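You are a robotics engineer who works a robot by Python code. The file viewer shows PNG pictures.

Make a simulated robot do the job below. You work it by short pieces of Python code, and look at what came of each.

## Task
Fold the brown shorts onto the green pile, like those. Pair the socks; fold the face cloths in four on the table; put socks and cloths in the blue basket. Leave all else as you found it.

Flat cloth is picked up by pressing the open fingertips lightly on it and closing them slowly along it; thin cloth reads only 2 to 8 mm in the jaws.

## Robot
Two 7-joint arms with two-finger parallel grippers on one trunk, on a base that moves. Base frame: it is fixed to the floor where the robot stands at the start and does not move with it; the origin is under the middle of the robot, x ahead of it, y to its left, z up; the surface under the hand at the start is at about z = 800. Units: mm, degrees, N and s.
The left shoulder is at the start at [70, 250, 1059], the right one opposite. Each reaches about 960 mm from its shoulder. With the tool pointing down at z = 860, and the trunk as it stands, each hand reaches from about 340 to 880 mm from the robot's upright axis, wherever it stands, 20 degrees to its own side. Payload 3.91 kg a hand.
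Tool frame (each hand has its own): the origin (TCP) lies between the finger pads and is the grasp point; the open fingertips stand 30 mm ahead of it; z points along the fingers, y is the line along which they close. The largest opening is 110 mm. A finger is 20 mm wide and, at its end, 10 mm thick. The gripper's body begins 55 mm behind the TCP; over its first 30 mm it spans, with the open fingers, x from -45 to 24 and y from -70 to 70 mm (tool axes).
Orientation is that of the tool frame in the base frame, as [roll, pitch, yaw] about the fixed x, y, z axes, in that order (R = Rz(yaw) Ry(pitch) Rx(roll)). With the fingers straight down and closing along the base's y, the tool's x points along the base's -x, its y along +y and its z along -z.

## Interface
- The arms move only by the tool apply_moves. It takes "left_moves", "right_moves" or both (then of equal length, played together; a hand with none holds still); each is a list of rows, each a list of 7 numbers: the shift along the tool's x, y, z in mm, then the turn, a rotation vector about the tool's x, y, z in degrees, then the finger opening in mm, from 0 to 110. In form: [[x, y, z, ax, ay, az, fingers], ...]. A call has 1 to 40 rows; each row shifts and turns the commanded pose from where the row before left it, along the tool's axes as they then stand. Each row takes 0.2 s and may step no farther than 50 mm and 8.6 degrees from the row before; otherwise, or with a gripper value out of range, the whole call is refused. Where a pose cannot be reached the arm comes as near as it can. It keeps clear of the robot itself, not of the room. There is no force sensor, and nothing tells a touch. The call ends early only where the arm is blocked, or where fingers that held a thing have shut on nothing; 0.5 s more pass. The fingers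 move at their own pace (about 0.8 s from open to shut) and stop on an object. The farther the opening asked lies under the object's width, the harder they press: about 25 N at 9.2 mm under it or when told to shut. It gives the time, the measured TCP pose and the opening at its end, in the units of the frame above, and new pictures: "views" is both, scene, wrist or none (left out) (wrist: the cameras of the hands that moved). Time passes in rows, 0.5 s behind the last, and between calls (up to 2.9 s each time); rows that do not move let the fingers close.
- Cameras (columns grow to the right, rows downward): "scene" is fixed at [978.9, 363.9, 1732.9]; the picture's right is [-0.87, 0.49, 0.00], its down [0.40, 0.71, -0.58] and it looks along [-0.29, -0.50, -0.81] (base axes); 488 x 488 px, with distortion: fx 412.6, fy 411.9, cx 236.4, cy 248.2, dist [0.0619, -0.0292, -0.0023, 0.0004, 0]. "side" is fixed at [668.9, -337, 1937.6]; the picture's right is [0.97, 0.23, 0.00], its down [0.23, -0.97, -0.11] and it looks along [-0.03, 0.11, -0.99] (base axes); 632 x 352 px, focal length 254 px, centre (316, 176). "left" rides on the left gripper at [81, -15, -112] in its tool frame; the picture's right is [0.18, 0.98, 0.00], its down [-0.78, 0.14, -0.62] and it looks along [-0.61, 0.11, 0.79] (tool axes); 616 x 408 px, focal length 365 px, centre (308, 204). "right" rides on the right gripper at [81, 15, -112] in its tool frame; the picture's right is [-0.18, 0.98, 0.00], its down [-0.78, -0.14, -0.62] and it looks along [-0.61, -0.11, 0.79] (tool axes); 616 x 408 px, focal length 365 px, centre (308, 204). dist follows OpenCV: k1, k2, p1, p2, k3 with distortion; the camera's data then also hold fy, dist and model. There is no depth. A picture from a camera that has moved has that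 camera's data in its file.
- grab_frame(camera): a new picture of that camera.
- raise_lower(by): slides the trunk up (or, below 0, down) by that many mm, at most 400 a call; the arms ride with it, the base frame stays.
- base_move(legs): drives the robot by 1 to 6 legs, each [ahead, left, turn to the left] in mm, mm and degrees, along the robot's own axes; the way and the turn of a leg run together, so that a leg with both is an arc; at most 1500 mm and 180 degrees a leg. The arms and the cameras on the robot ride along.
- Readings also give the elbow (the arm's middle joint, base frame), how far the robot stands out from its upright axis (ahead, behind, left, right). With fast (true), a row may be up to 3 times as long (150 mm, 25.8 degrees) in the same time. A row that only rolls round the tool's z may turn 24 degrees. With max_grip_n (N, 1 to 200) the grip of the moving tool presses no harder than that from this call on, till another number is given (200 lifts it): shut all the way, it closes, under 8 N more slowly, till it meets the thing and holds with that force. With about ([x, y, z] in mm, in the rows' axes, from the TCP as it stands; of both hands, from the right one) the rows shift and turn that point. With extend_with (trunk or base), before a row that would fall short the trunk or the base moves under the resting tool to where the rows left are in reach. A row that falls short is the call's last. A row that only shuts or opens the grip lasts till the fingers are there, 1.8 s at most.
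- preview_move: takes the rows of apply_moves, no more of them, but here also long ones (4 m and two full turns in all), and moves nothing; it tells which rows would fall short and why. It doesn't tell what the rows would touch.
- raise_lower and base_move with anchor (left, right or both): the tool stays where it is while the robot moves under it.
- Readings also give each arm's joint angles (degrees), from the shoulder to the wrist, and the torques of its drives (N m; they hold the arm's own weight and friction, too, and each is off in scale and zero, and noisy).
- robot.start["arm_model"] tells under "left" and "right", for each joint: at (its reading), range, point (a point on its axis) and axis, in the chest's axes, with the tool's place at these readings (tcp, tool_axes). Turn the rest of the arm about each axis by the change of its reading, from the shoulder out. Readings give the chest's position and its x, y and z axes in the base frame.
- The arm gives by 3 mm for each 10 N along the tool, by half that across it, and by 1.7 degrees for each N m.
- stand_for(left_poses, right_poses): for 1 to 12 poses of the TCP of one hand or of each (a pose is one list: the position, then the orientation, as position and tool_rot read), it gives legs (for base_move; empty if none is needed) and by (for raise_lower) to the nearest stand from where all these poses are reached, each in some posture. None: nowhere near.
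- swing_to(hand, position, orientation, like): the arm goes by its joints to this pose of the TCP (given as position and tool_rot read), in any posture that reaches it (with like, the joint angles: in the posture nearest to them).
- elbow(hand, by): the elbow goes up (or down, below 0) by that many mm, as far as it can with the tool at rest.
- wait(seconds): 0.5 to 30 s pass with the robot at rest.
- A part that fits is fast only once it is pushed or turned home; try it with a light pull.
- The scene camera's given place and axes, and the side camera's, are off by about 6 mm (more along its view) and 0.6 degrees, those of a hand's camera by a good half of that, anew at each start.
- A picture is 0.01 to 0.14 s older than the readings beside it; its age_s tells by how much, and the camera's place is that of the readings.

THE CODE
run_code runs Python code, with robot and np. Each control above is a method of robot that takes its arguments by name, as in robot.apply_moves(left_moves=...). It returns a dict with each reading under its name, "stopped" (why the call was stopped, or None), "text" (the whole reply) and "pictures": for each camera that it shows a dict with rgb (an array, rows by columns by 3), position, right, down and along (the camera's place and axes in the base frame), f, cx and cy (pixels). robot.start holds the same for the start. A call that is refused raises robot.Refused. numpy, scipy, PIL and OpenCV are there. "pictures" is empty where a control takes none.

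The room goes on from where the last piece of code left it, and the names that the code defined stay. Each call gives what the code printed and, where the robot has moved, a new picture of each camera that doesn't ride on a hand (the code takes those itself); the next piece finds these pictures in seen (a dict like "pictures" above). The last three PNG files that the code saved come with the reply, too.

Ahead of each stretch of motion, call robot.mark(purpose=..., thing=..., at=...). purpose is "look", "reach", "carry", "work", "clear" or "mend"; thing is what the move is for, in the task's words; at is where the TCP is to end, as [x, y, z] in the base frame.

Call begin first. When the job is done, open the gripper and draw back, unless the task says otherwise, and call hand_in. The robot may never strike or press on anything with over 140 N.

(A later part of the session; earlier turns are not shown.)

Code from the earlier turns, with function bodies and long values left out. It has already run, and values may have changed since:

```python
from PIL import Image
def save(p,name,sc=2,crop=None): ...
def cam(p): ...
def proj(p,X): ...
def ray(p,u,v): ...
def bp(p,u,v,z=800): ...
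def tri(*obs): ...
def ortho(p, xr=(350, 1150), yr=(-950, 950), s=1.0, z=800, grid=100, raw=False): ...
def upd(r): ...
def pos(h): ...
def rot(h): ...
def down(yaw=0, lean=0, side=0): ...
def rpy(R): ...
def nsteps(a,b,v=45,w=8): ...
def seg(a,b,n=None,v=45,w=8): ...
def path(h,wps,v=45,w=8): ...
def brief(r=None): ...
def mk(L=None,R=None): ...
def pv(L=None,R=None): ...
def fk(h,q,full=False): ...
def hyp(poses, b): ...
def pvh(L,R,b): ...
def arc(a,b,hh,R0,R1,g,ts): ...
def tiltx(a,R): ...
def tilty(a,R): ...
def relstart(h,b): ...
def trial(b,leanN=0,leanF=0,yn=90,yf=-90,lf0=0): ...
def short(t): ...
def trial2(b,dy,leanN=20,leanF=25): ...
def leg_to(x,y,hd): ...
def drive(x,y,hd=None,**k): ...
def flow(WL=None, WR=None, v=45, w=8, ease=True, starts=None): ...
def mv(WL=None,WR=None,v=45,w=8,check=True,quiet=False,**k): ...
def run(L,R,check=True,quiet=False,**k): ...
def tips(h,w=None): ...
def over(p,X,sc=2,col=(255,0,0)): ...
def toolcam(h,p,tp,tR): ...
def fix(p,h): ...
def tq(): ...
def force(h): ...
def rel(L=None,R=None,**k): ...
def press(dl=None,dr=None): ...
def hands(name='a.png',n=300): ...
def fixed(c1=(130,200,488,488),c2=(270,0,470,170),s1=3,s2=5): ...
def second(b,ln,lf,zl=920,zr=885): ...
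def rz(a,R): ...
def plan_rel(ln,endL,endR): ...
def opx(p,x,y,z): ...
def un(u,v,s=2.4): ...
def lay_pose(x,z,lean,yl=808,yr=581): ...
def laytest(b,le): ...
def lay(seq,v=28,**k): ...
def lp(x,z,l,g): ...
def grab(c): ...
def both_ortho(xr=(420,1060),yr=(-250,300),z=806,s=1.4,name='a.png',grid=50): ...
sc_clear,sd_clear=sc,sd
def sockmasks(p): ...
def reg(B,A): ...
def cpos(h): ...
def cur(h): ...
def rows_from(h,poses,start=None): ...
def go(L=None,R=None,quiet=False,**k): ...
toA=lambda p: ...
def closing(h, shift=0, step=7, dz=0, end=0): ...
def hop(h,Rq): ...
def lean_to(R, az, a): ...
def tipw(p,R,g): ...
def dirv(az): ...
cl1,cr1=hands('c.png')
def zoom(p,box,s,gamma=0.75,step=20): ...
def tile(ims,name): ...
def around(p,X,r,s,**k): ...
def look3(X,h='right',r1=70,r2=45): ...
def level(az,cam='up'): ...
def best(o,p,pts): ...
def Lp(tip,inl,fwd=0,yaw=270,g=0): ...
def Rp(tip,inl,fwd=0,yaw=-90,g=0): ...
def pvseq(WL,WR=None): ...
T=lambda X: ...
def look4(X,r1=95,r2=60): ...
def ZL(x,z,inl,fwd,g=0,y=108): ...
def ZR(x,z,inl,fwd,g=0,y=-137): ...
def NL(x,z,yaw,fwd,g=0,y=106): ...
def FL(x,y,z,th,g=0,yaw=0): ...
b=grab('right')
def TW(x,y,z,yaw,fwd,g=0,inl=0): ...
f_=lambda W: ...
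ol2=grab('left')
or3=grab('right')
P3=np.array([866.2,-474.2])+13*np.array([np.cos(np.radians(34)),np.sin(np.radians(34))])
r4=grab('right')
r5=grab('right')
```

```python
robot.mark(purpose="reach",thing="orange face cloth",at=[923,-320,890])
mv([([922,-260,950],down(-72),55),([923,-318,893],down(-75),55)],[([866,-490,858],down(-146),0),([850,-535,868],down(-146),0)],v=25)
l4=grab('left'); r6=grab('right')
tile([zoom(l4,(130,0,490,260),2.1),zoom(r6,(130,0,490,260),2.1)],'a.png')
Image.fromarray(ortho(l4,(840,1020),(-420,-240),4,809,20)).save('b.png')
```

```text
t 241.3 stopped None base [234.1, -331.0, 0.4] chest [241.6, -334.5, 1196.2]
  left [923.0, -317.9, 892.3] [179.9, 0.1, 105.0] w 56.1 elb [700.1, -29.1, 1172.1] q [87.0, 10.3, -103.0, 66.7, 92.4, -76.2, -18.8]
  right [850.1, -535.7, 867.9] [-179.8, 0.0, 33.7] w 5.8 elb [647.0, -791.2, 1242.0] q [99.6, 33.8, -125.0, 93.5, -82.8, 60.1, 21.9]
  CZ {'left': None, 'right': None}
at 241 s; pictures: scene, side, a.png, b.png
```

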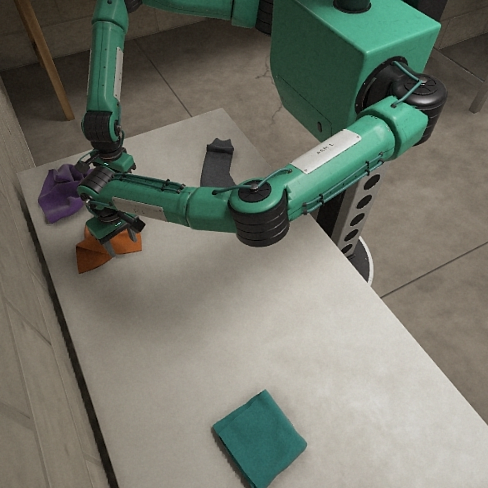

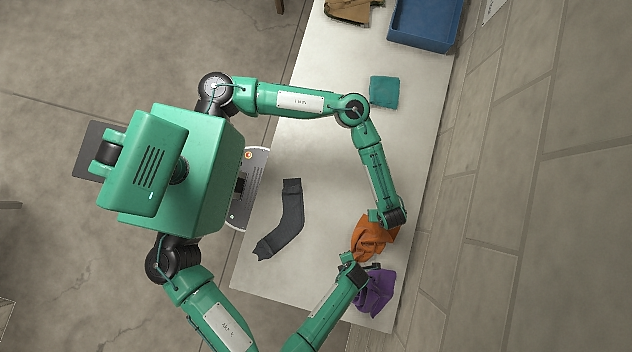

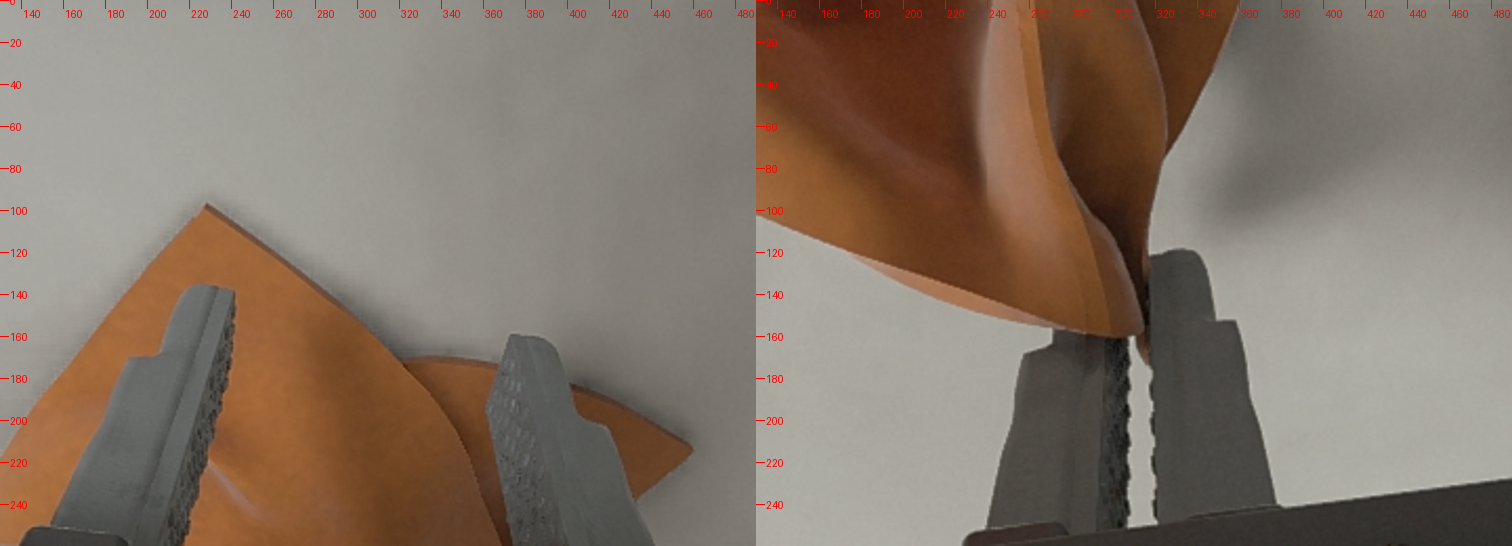

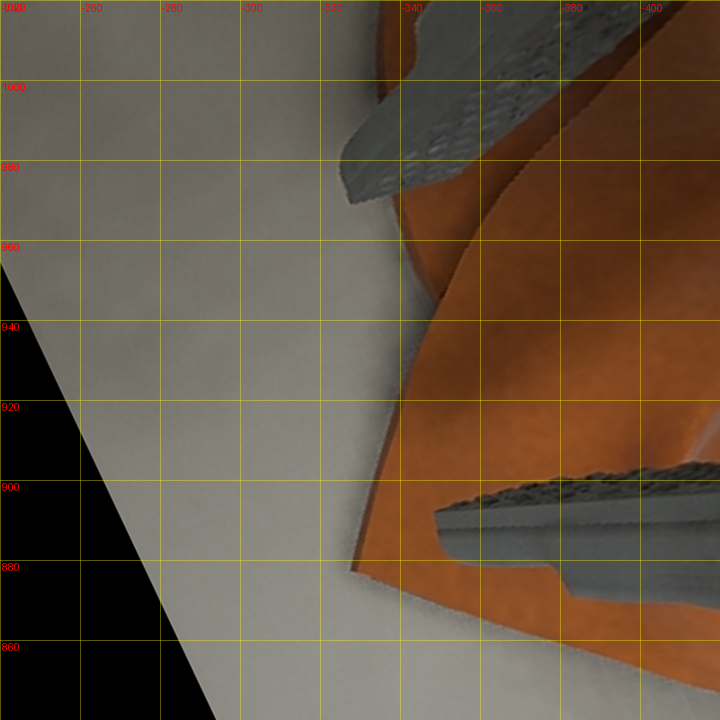

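```python
P1=np.array([877,-329.5])+19*np.array([np.cos(np.radians(-63)),np.sin(np.radians(-63))])
robot.mark(purpose="reach",thing="orange face cloth",at=[*P1,834])
mv([([P1[0]+3,P1[1]+2,855],down(-64),54),([*P1,833.3],down(-63),54)],None,v=25)
l5=grab('left')
run(closing('left',step=9),None)
l6=grab('left')
tile([zoom(l5,(180,60,440,280),3),zoom(l6,(180,60,440,280),3)],'a.png')
```

```text
t 242.9 stopped None base [234.1, -331.0, 0.4] chest [240.7, -334.8, 1200.0]
  left [886.2, -347.0, 836.2] [179.8, -0.4, 117.0] w 53.2 elb [699.1, -46.2, 1144.0] q [82.6, 7.8, -105.5, 68.9, 88.5, -72.3, -0.9]
  right [849.9, -535.7, 867.9] [-179.8, 0.0, 33.7] w 5.8 elb [648.2, -790.0, 1243.9] q [99.2, 33.6, -125.0, 93.1, -83.0, 59.8, 21.8]
  CZ {'left': np.float64(833.3000000000001), 'right': None}
t 246.1 stopped None base [234.1, -331.0, 0.4] chest [240.7, -335.0, 1200.0]
  left [885.7, -347.5, 836.1] [179.7, 0.2, 117.2] w 4.5 elb [699.1, -43.9, 1143.1] q [82.5, 8.1, -105.3, 69.4, 88.2, -71.8, -0.4]
  right [849.9, -535.8, 868.1] [-179.8, 0.0, 33.7] w 5.8 elb [648.2, -790.0, 1243.9] q [99.2, 33.6, -125.0, 93.2, -83.0, 59.8, 21.9]
  CZ {'left': np.float64(833.3009773764418), 'right': None}
at 246 s; pictures: scene, side, a.png
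```

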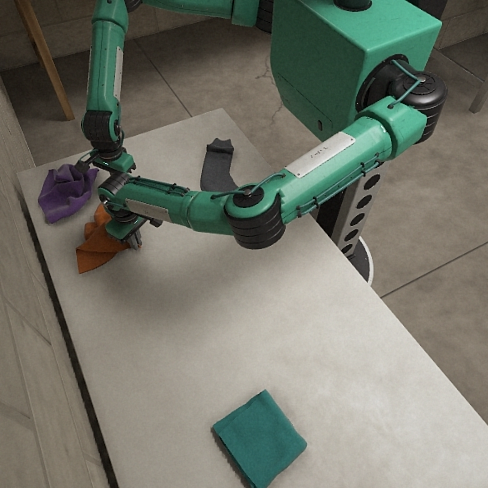

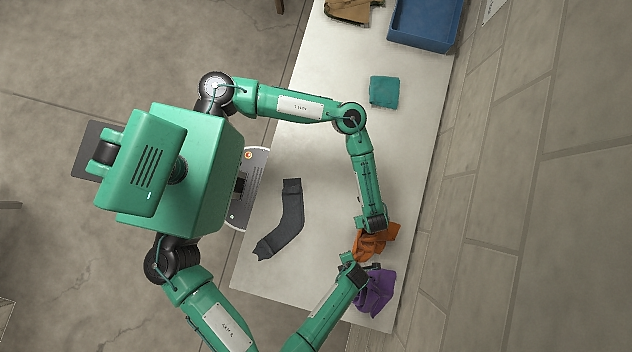

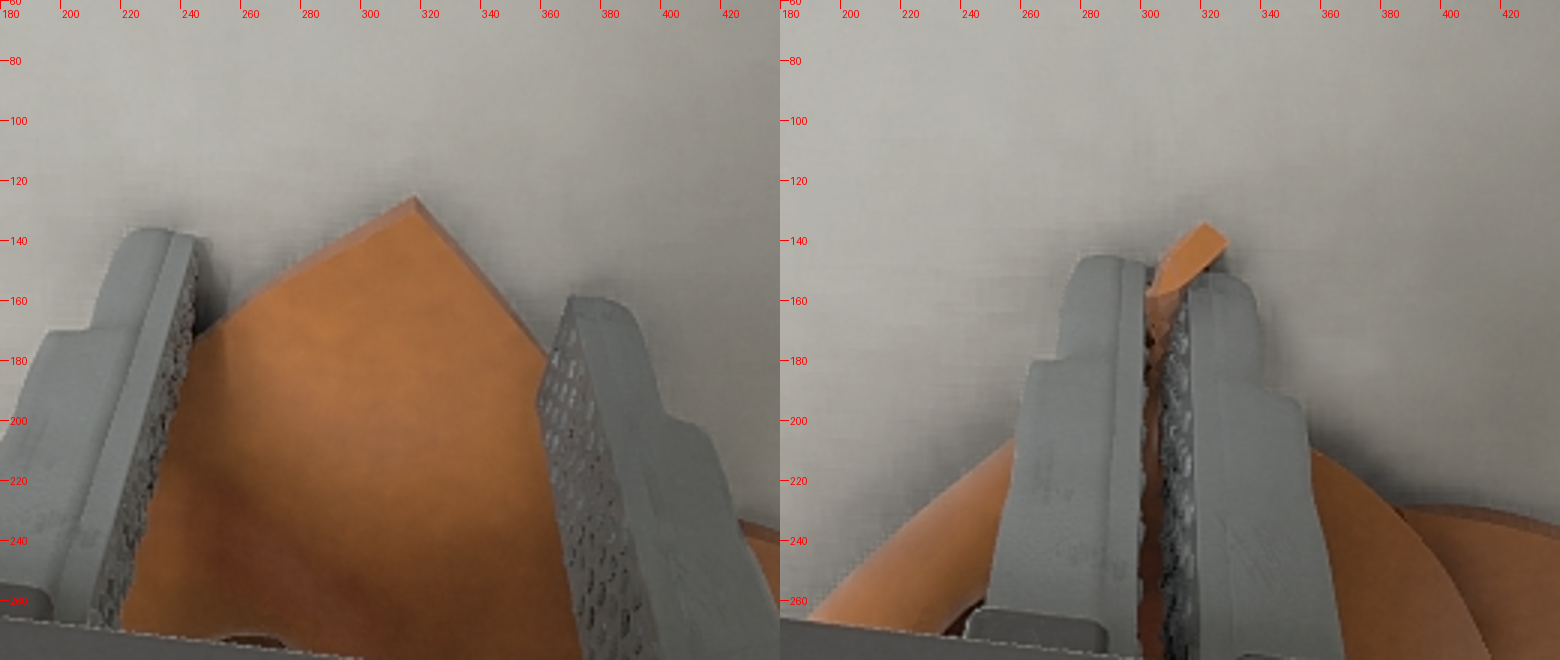

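```python
robot.mark(purpose="work",thing="orange face cloth",at=[745,-315,1148])
WL=[TW(865,-305,885,-58,-5),TW(810,-245,1010,-48,-25),TW(730,-200,1125,-42,-40)]
WR=[TW(842,-515,895,-143,-5),TW(805,-470,1010,-140,-25),TW(730,-434,1125,-138,-40)]
mv(WL,WR,v=38,w=8)
a,b,sc,sd=look4([730,-315,980],r1=110,r2=70)
tile([zoom(a,(0,0,616,408),1.25),zoom(b,(0,0,616,408),1.25)],'b.png')
```

```text
t 248.8 stopped None base [234.1, -331.0, 0.4] chest [241.4, -333.8, 1199.3]
  left [752.2, -199.9, 1151.2] [-150.1, -28.7, 129.7] w 4.3 elb [650.0, 98.0, 1292.0] q [105.3, 29.5, -97.9, 87.2, 138.6, -111.3, 21.0]
  right [749.3, -431.9, 1148.8] [-150.3, 28.3, 49.9] w 5.7 elb [651.9, -733.1, 1336.0] q [112.6, 25.0, -108.7, 86.9, -35.0, 104.1, 17.4]
  CZ {'left': None, 'right': None}
at 249 s; pictures: scene, side, a.png, b.png
```

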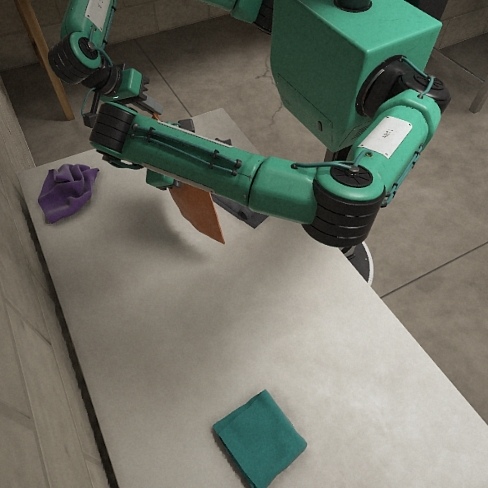

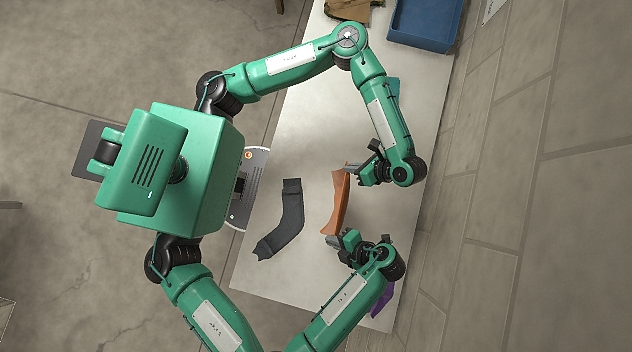

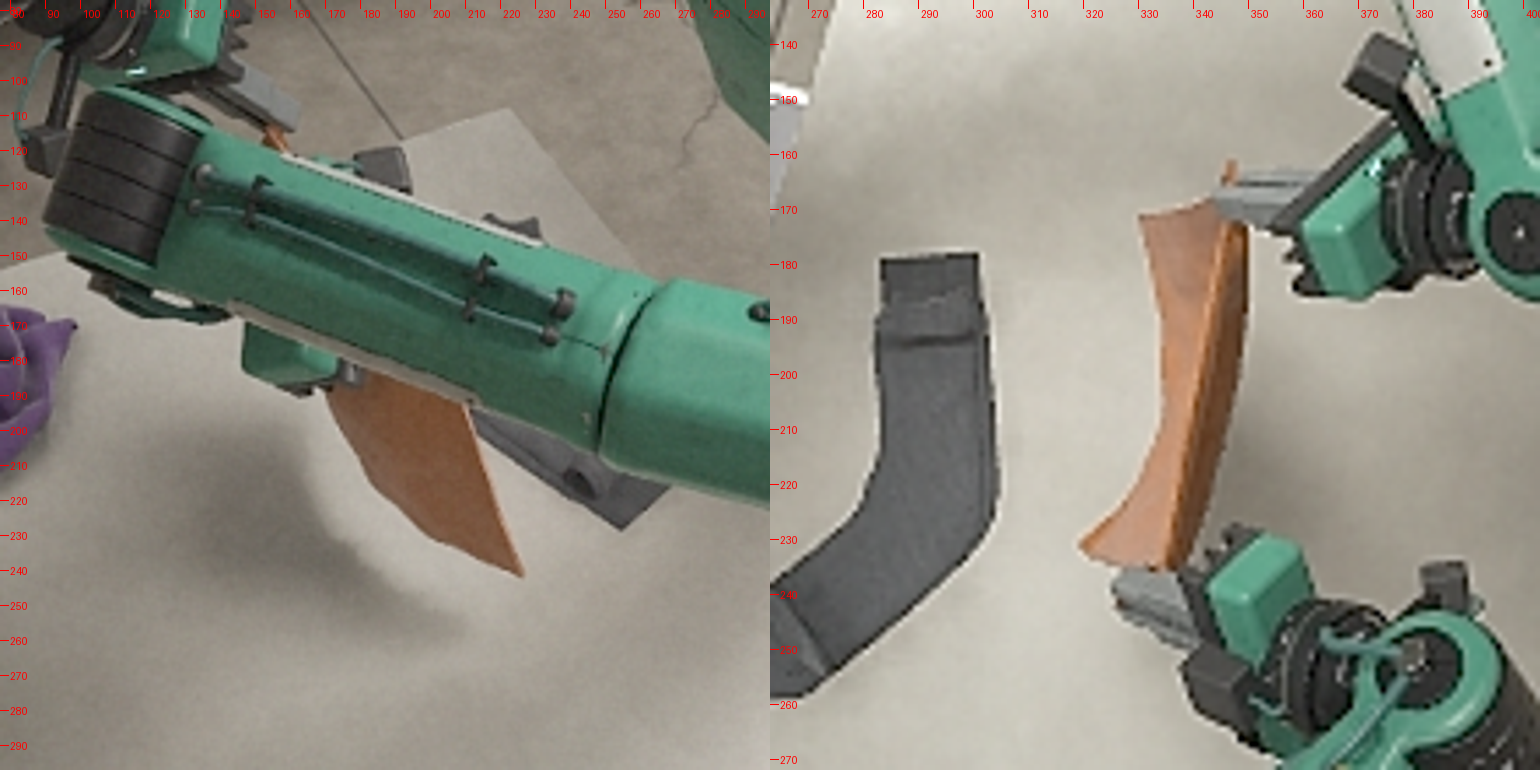

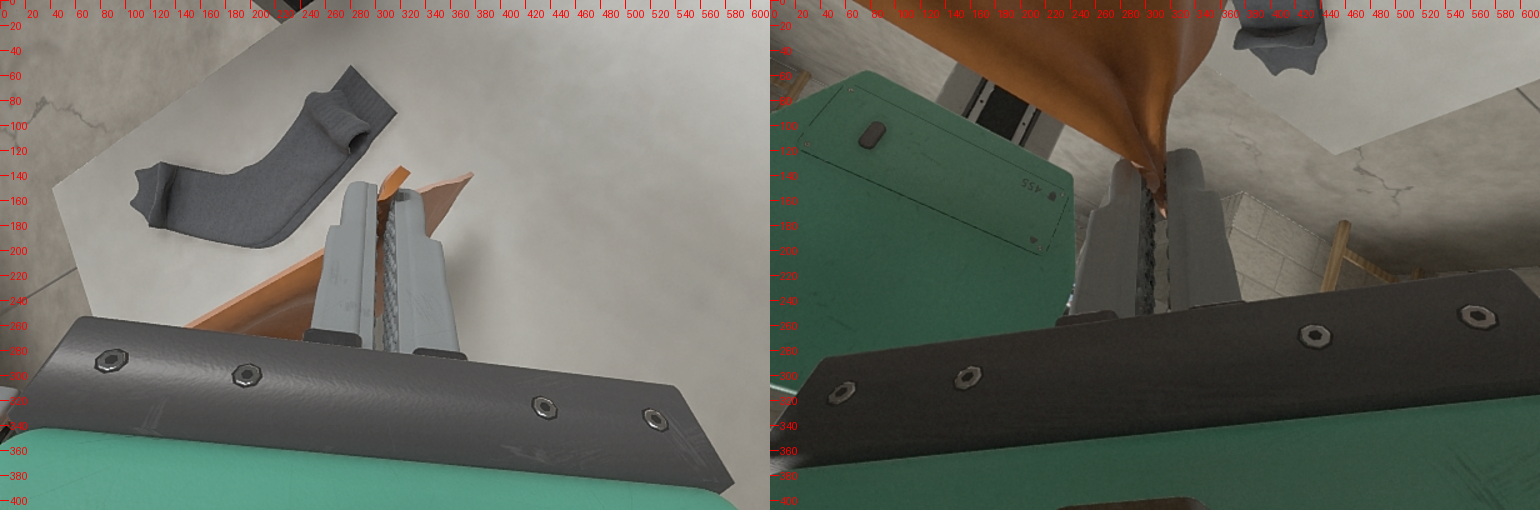

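```python
X,e=tri((sc,226,241.5),(sd,330,171),(a,378,138)); print(X,e)
print(bp(sd,319,231,X[2]))
WL=[TW(750,-200,1078,-42,-40),TW(825,-200,1030,-42,-38),TW(880,-200,950,-42,-30),TW(820,-200,885,-44,-15),TW(770,-200,817,-45,0)]
WR=[TW(750,-434,1078,-138,-40),TW(825,-434,1030,-138,-38),TW(880,-434,950,-138,-30),TW(820,-434,885,-136,-15),TW(770,-434,817,-135,0)]
print(pvseq(WL,WR))
```

```text
[ 690.62274838 -189.25121333  880.9740408 ] [4.0, 2.4, 6.3]
[ 705.6967762  -437.56034623  880.9740408 ]
every row is in reach
at 252 s; pictures: scene, side
```

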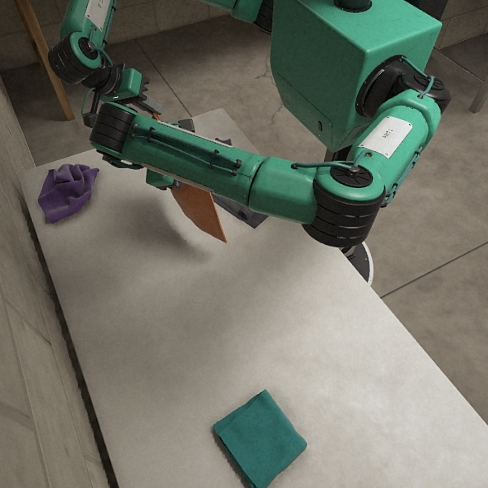

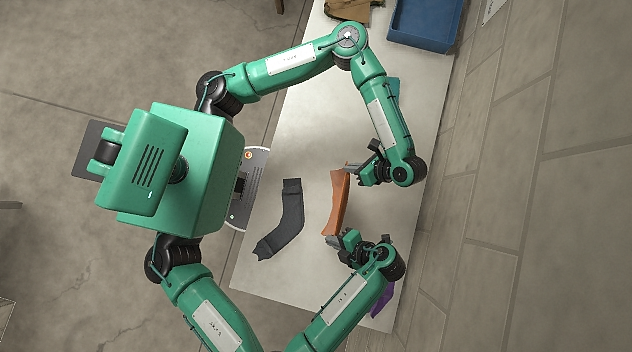

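```python
robot.mark(purpose="work",thing="orange face cloth",at=[885,-317,966])
WL=[TW(742,-200,1062,-42,-40),TW(815,-200,1015,-42,-38),TW(870,-200,940,-42,-30)]
WR=[TW(742,-434,1062,-138,-40),TW(815,-434,1015,-138,-38),TW(870,-434,940,-138,-30)]
mv(WL,WR,v=28,w=6)
a,b,sc,sd=look4([800,-315,850],r1=80,r2=60)
Image.fromarray(np.hstack([ortho(sc,(650,950),(-520,-120),2,808,50),ortho(sd,(650,950),(-520,-120),2,808,50)])).save('c.png')
Image.fromarray(np.hstack([ortho(a,(650,950),(-520,-120),2,808,50),ortho(b,(650,950),(-520,-120),2,808,50)])).save('b.png')
```

```text
t 254.2 stopped None base [234.1, -331.0, 0.4] chest [241.9, -333.4, 1200.0]
  left [885.0, -199.5, 966.6] [-158.4, -21.7, 134.2] w 4.3 elb [689.0, 28.1, 1205.1] q [91.4, 18.6, -104.1, 61.2, 118.0, -101.0, -0.3]
  right [884.5, -434.0, 966.5] [-158.5, 21.9, 46.5] w 5.5 elb [699.0, -660.2, 1234.0] q [96.1, 14.0, -114.4, 59.9, -52.9, 96.2, -1.7]
  CZ {'left': None, 'right': None}
at 254 s; pictures: scene, side, a.png, c.png, b.png
```

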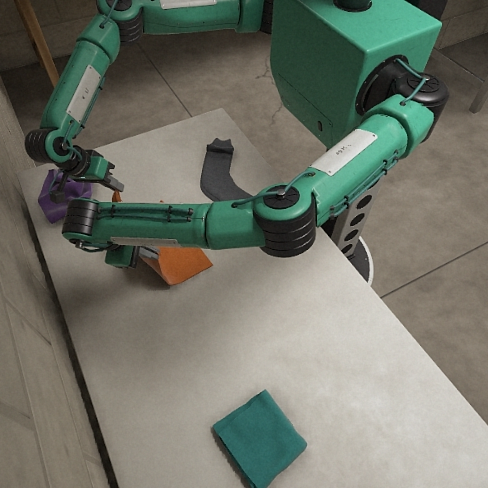

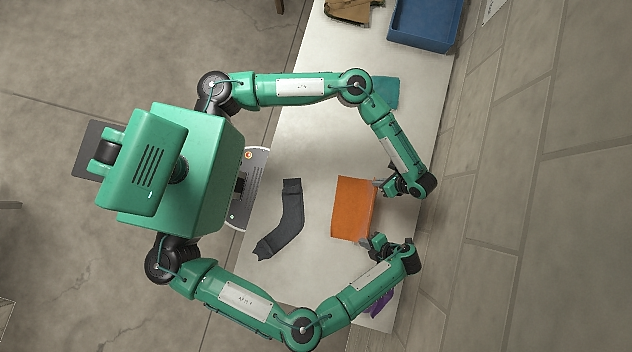

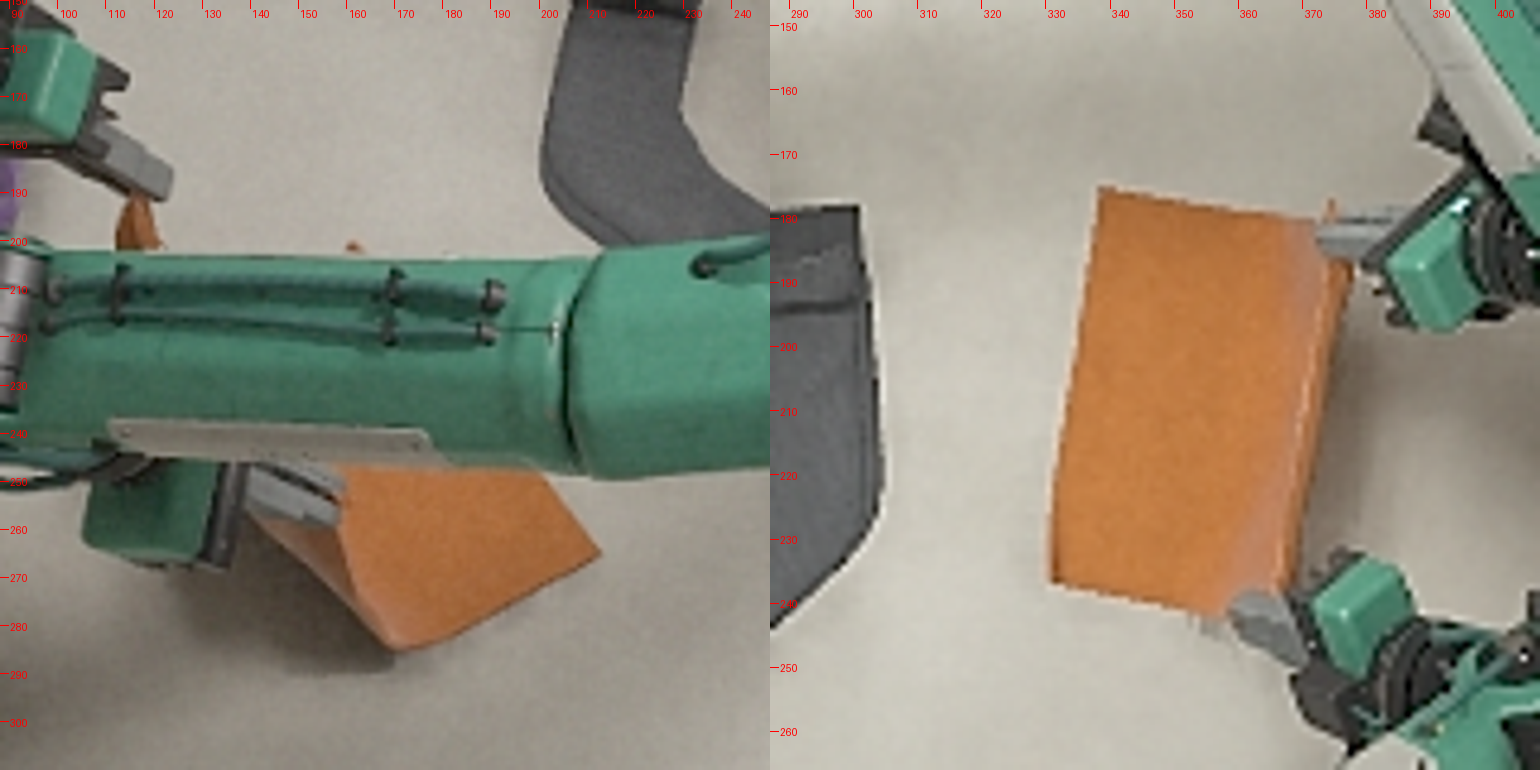

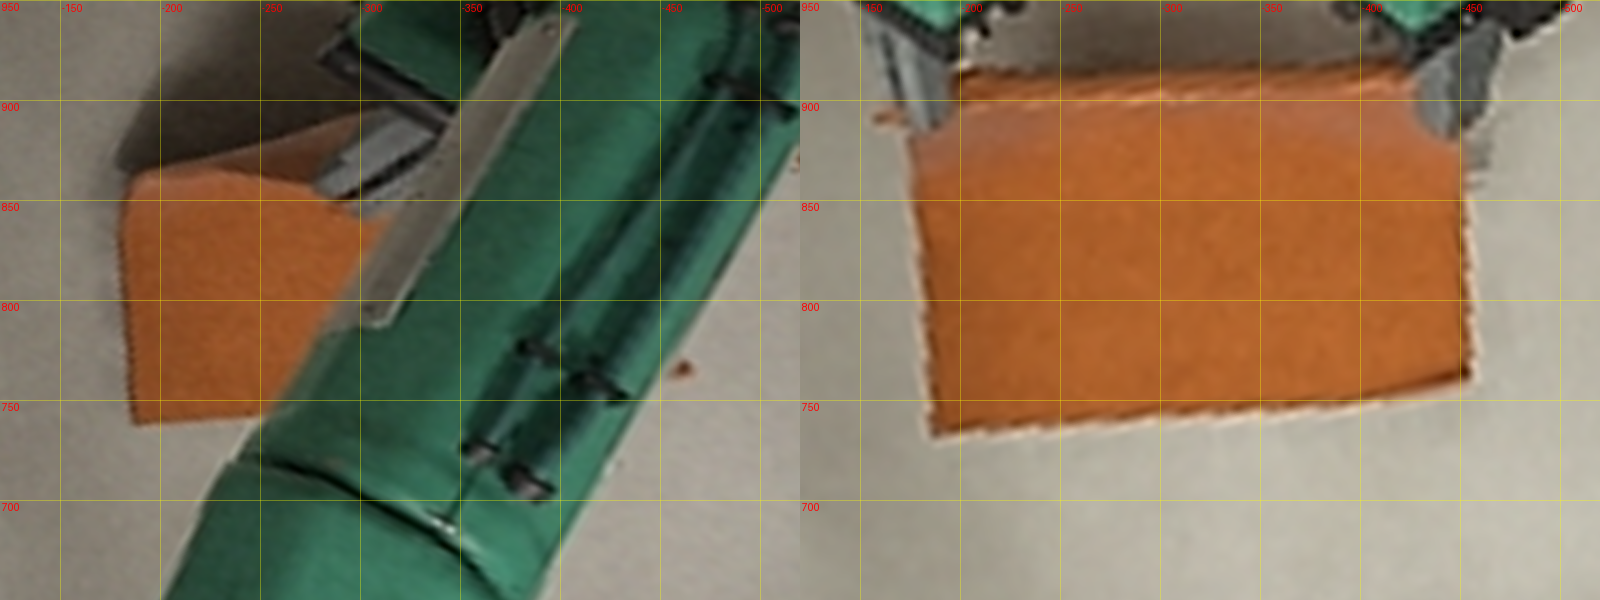

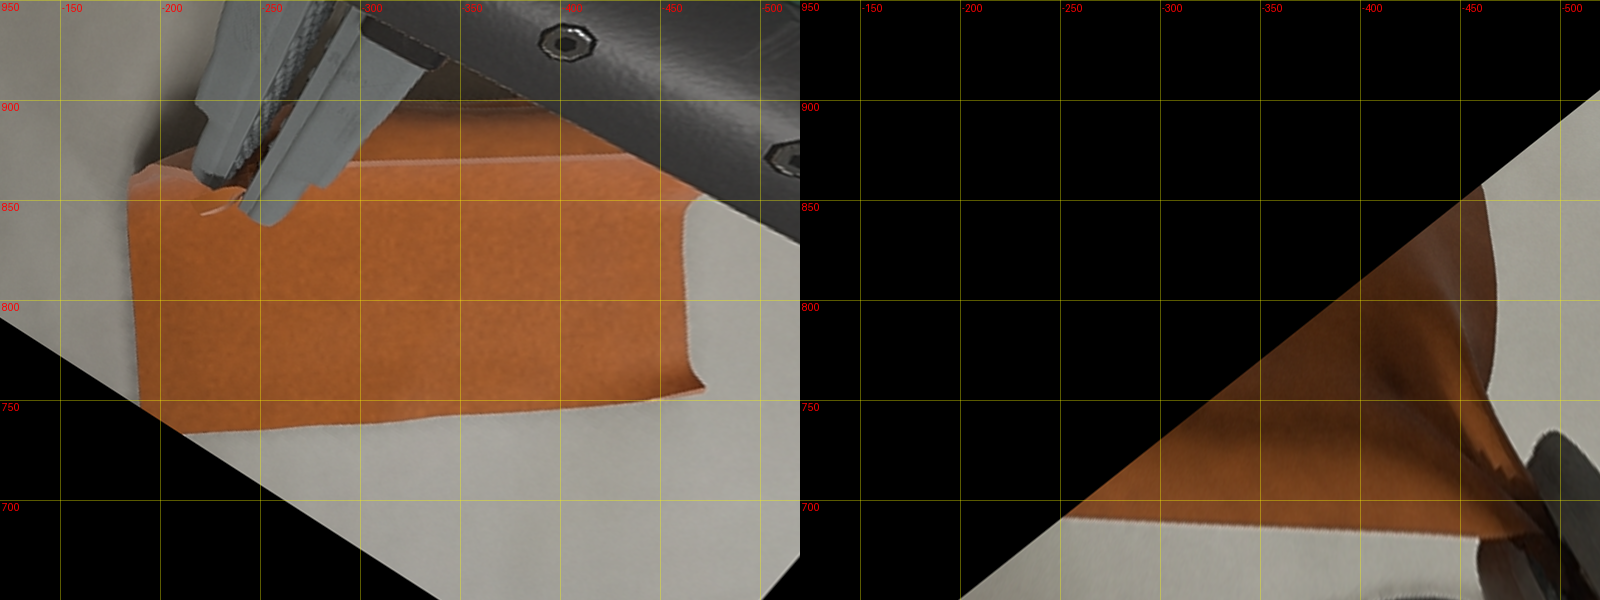

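```python
robot.mark(purpose="work",thing="orange face cloth",at=[750,-320,846])
WL=[TW(808,-201,886,-42,-15),TW(742,-203,815,-41,0)]
WR=[TW(818,-436,886,-134,-15),TW(760,-438,815,-131,0)]
mv(WL,WR,v=28,w=7)
a,b,sc,sd=look4([800,-315,830],r1=80,r2=60)
Image.fromarray(np.hstack([ortho(a,(650,950),(-520,-120),2,811,50),ortho(b,(650,950),(-520,-120),2,811,50)])).save('c.png')
```

```text
t 256.3 stopped None base [234.1, -331.0, 0.4] chest [240.7, -334.0, 1199.4]
  left [742.6, -201.8, 844.4] [179.9, 0.2, 138.6] w 4.3 elb [646.8, 123.0, 1189.9] q [89.8, 33.4, -115.5, 109.5, 80.2, -65.9, 36.7]
  right [761.3, -438.6, 843.9] [-180.0, 0.1, 48.8] w 5.0 elb [675.1, -737.1, 1239.8] q [98.1, 25.2, -126.0, 105.2, -91.4, 56.8, 29.6]
  CZ {'left': None, 'right': None}
at 256 s; pictures: scene, side, a.png, b.png, c.png
```

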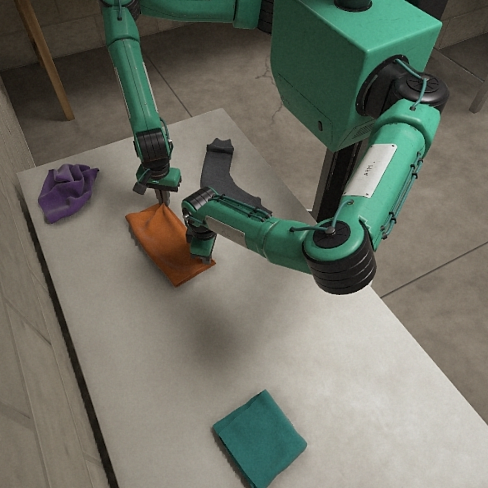

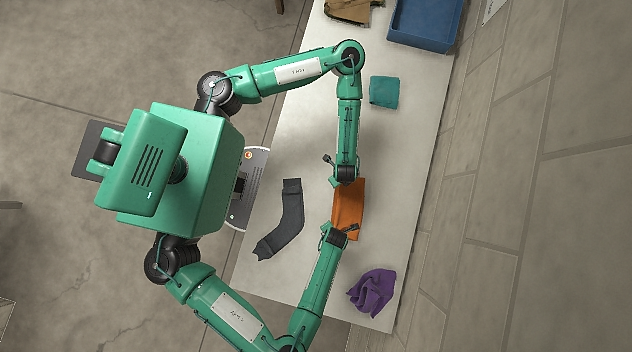

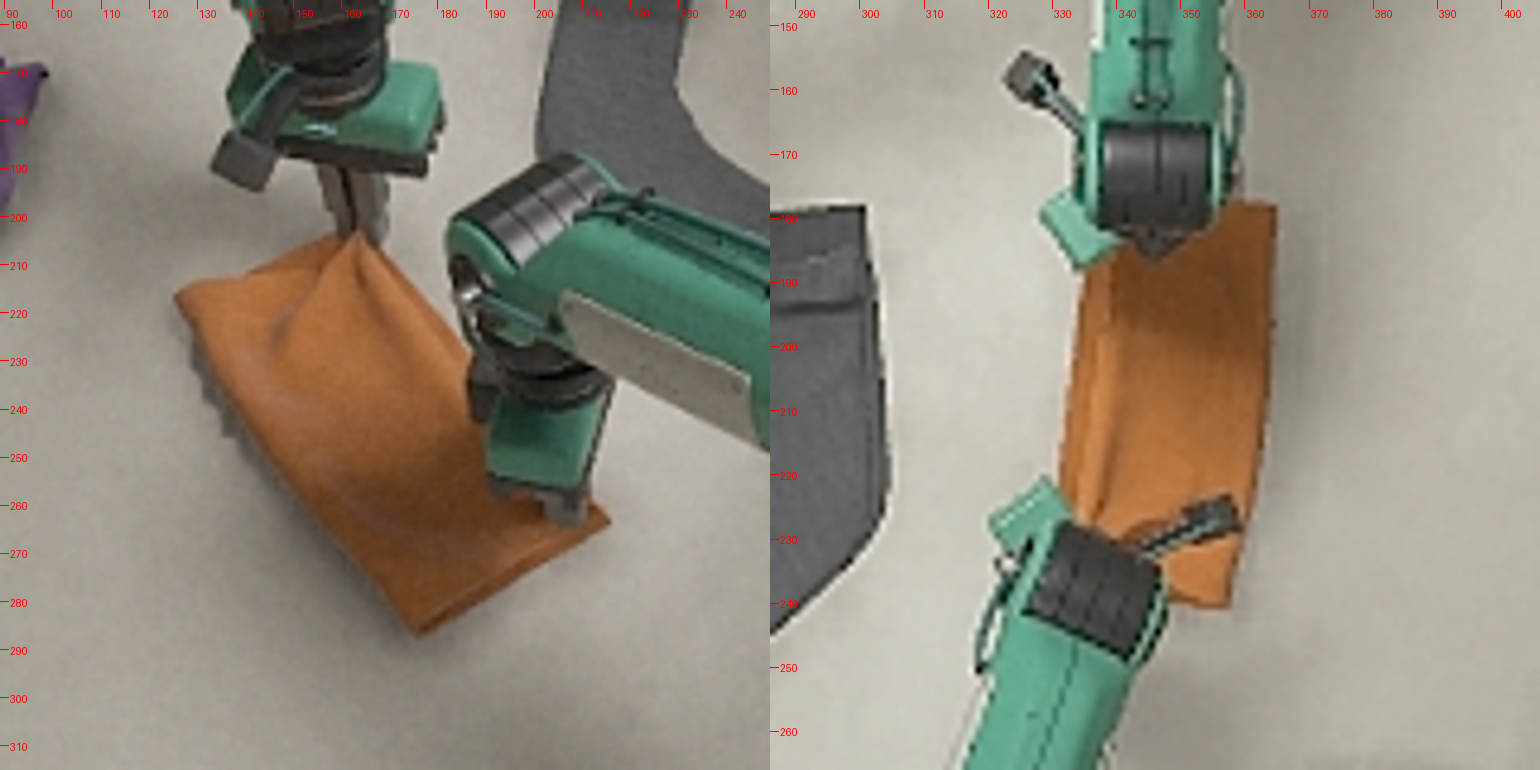

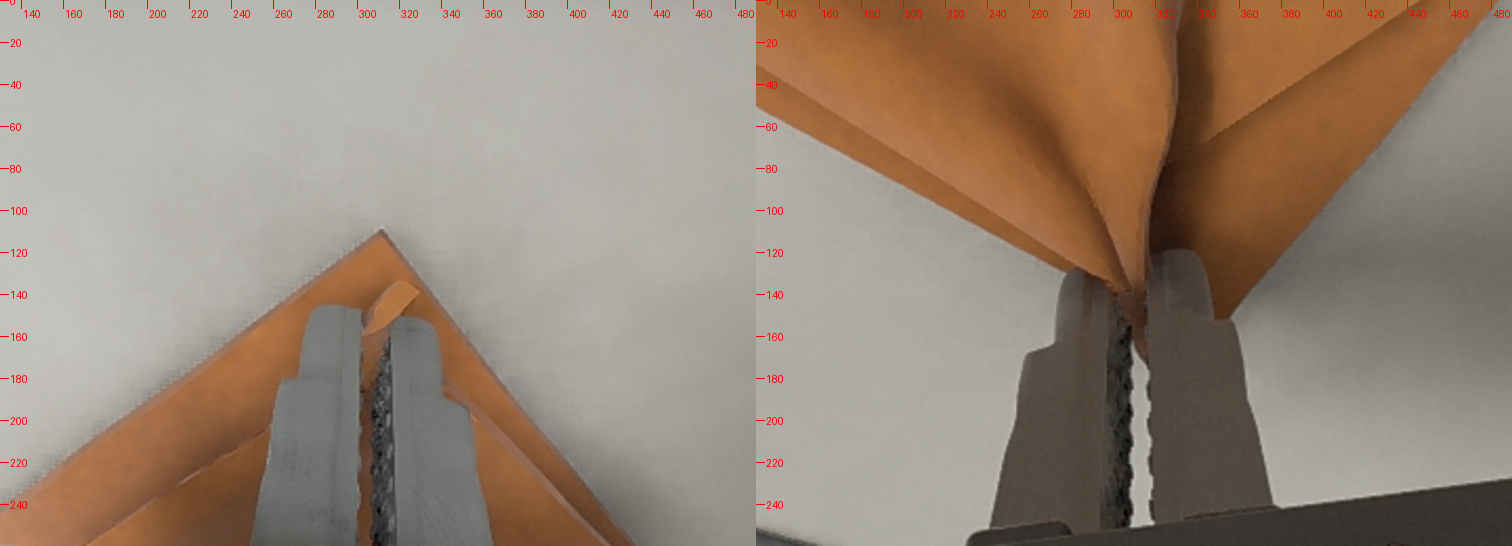

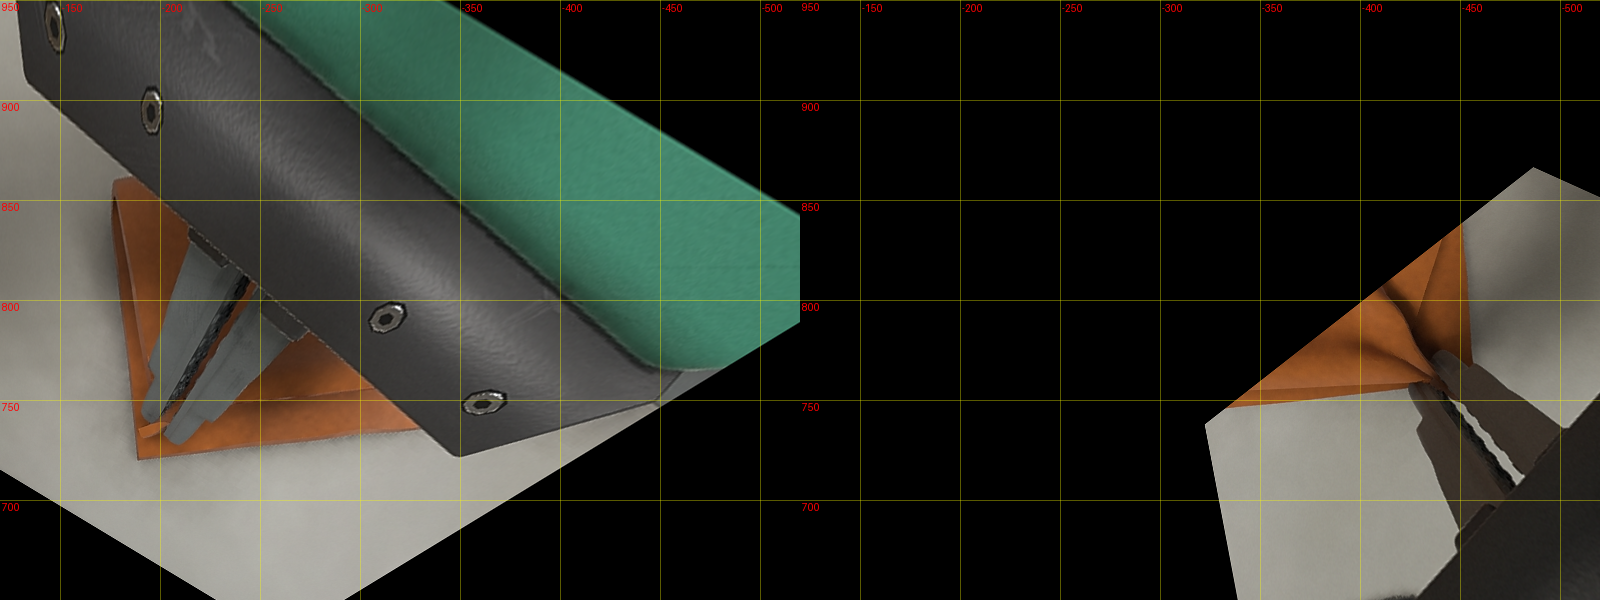

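```python
robot.mark(purpose="work",thing="orange face cloth",at=[742,-322,845])
WL=[TW(731,-203,815,-41,0),TW(729,-201,816,-41,0,38),TW(730,-201,860,-35,0,48),([800,-315,935],down(5),66)]
WR=[TW(756,-442,815,-131,0),TW(755,-446,816,-131,0,38),TW(755,-452,860,-125,0,48),([850,-640,950],down(-55),60)]
L1,R1=flow(WL[:1],WR[:1],v=8,ease=False)
st={'left':L1[-1],'right':R1[-1]}
L2,R2=flow(WL[1:2],WR[1:2],v=1.2,starts=st,ease=False)
print(len(L1),len(L2))
run(L1+L2,R1+R2,quiet=True)
robot.mark(purpose="clear",thing="orange face cloth",at=[800,-315,935])
mv(WL[2:],WR[2:],v=45,w=8)
a=grab('left');pr1=grab('right');sc=grab('scene');sd=grab('side')
save(a,'a.png',2); save(pr1,'b.png',2)
Image.fromarray(np.hstack([ortho(a,(650,950),(-520,-120),2,811,50),ortho(sd,(650,950),(-520,-120),2,811,50)])).save('c.png')
```

```text
2 4
t 262.1 stopped None base [234.1, -331.0, 0.4] chest [240.9, -334.9, 1199.5]
  left [799.4, -315.3, 935.3] [-179.7, 0.2, -175.1] w 65.4 elb [688.1, 28.1, 1227.0] q [94.9, 18.6, -106.9, 96.0, 92.8, -73.9, 81.1]
  right [849.3, -639.1, 950.7] [179.6, 0.1, 125.1] w 59.8 elb [580.9, -867.0, 1271.9] q [107.0, 47.8, -122.6, 96.8, -80.8, 68.7, -80.7]
  CZ {'left': None, 'right': None}
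at 262 s; pictures: scene, side, a.png, b.png, c.png
```

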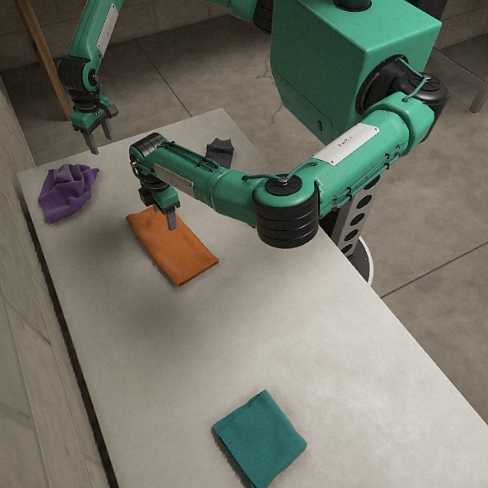

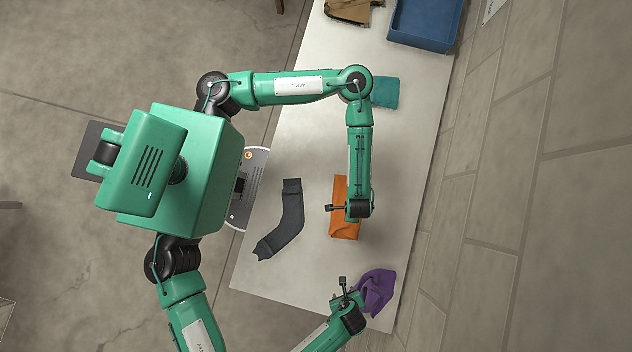

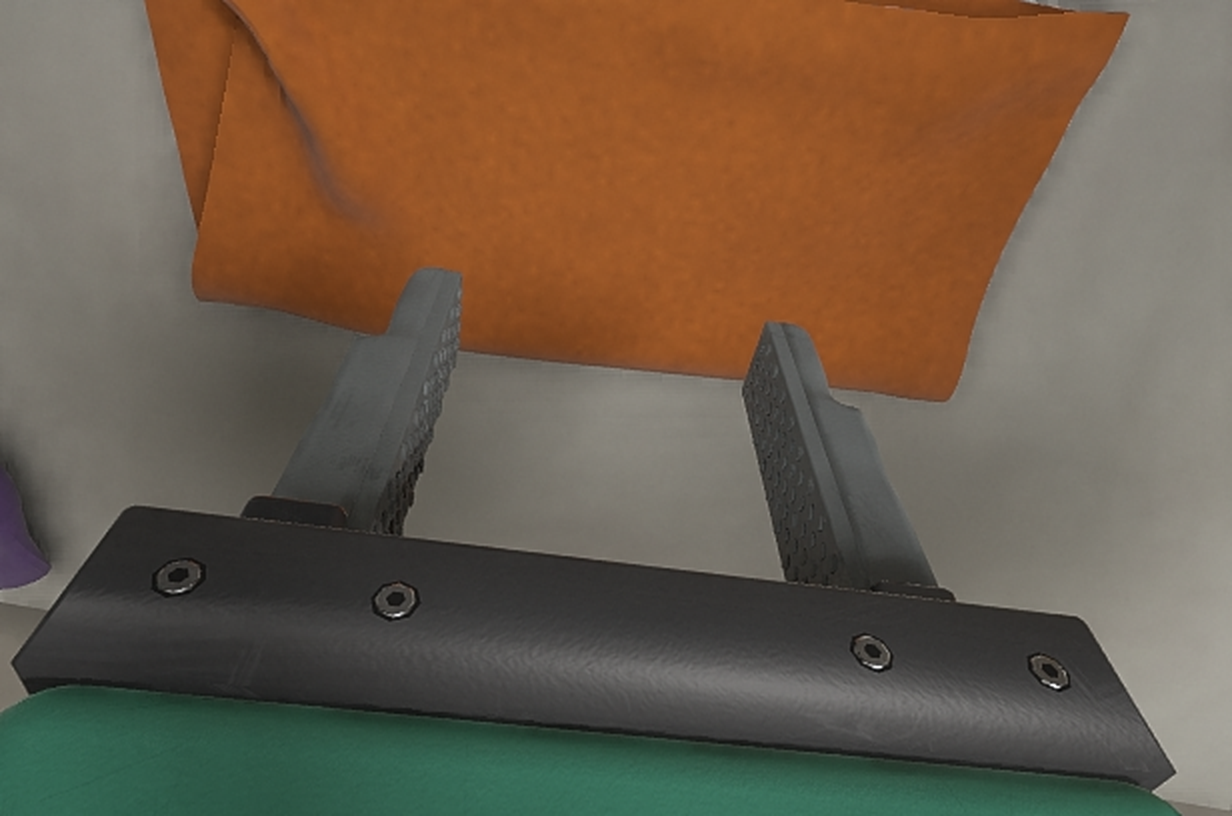

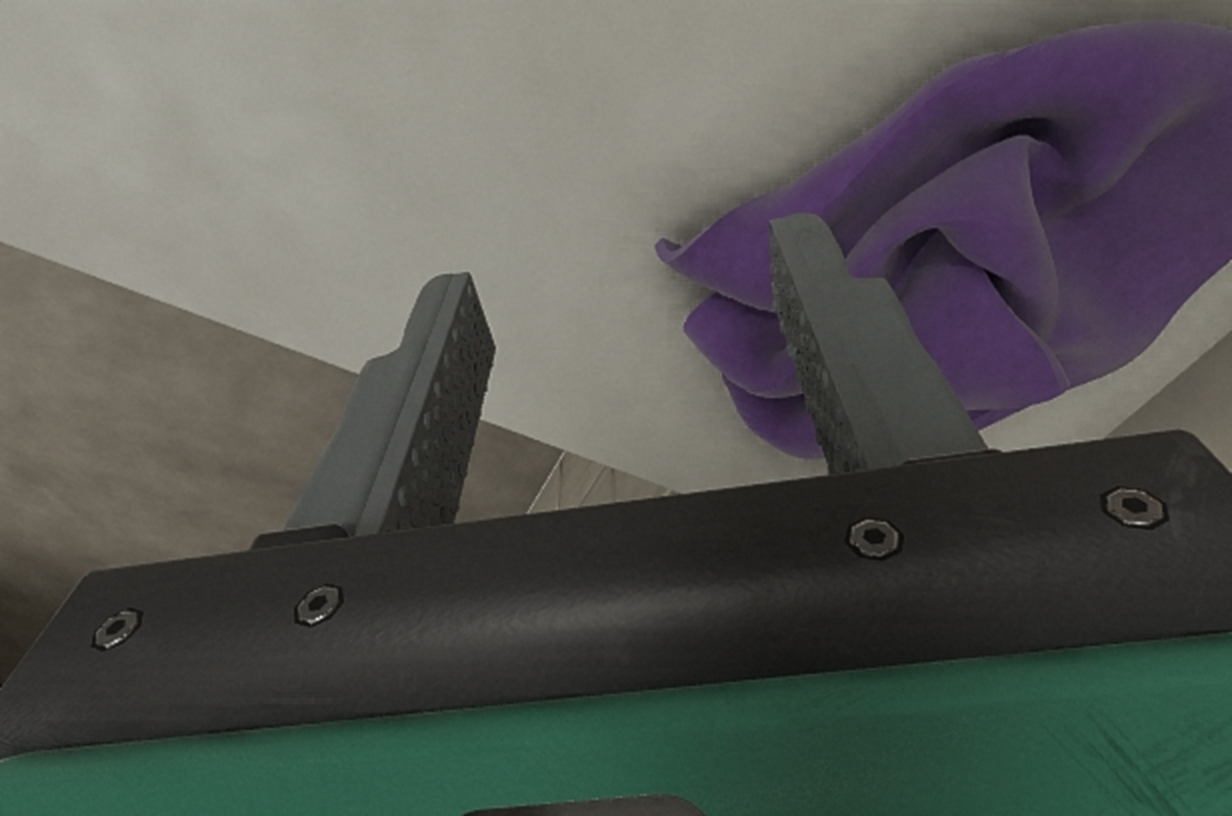

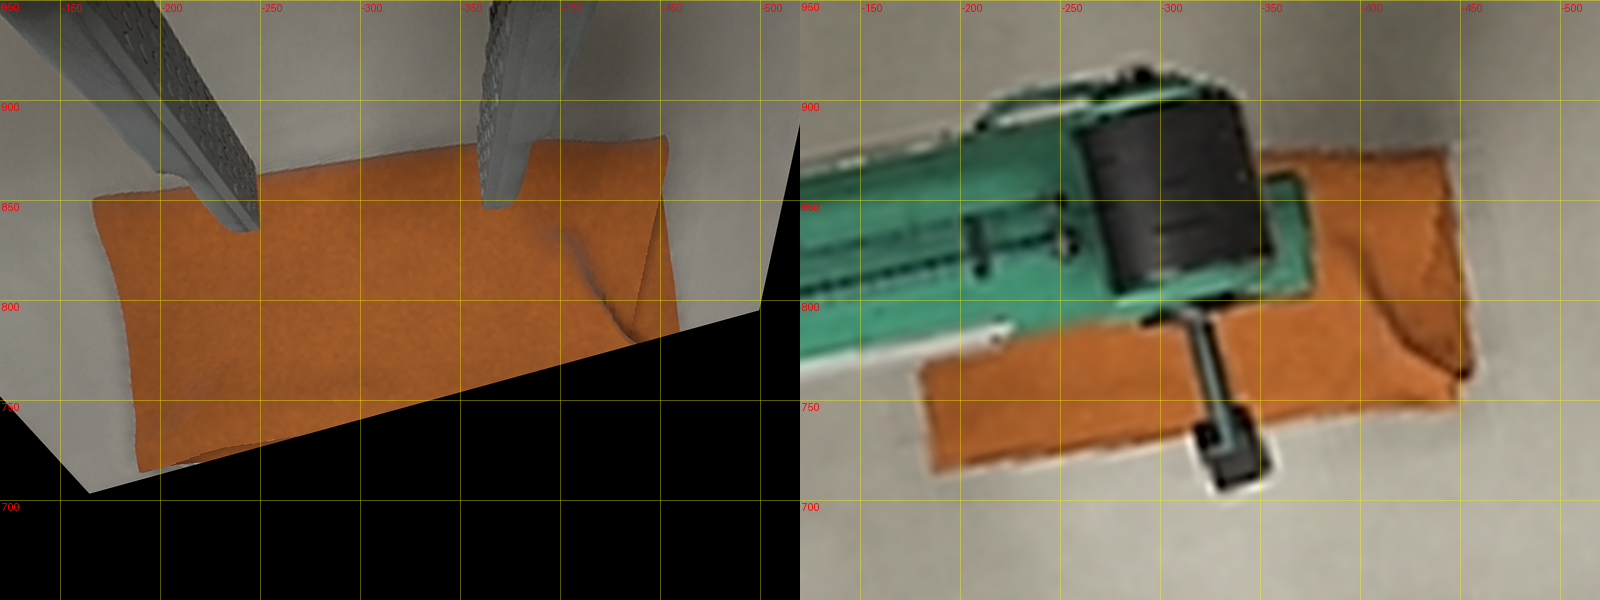

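```python
robot.mark(purpose="reach",thing="orange face cloth",at=[799,-319,834])
mv([([799,-319,862],down(6),66),([799,-319,834.2],down(6),66)],None,v=30)
run(closing('left',step=9),None)
a=grab('left');sc=grab('scene');sd=grab('side')
save(a,'a.png',2); tile([around(sc,[799,-319,820],60,385/60,step=10),around(sd,[799,-319,820],45,385/45,step=10)],'b.png')
```

```text
t 263.5 stopped None base [234.1, -331.0, 0.4] chest [239.7, -334.9, 1198.2]
  left [799.1, -318.7, 839.0] [-179.9, 0.1, -174.0] w 65.2 elb [692.9, 10.2, 1171.1] q [87.0, 15.8, -111.3, 90.9, 86.3, -67.8, 82.1]
  right [848.6, -639.5, 951.0] [179.5, 0.1, 125.1] w 59.8 elb [579.9, -867.2, 1270.8] q [107.1, 47.8, -122.6, 96.7, -80.7, 68.8, -80.8]
  CZ {'left': np.float64(834.2), 'right': None}
t 266.1 stopped None base [234.1, -331.0, 0.4] chest [239.8, -335.2, 1197.9]
  left [799.6, -319.2, 839.4] [-179.9, -0.1, -174.1] w 10.3 elb [693.0, 10.0, 1170.0] q [87.0, 15.8, -111.1, 90.7, 86.6, -68.0, 81.7]
  right [849.0, -639.7, 950.5] [179.5, 0.1, 125.1] w 59.8 elb [580.8, -867.0, 1269.9] q [107.0, 47.8, -122.5, 96.6, -80.7, 68.8, -80.9]
  CZ {'left': np.float64(834.1996858408942), 'right': None}
at 266 s; pictures: scene, side, a.png, b.png
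```

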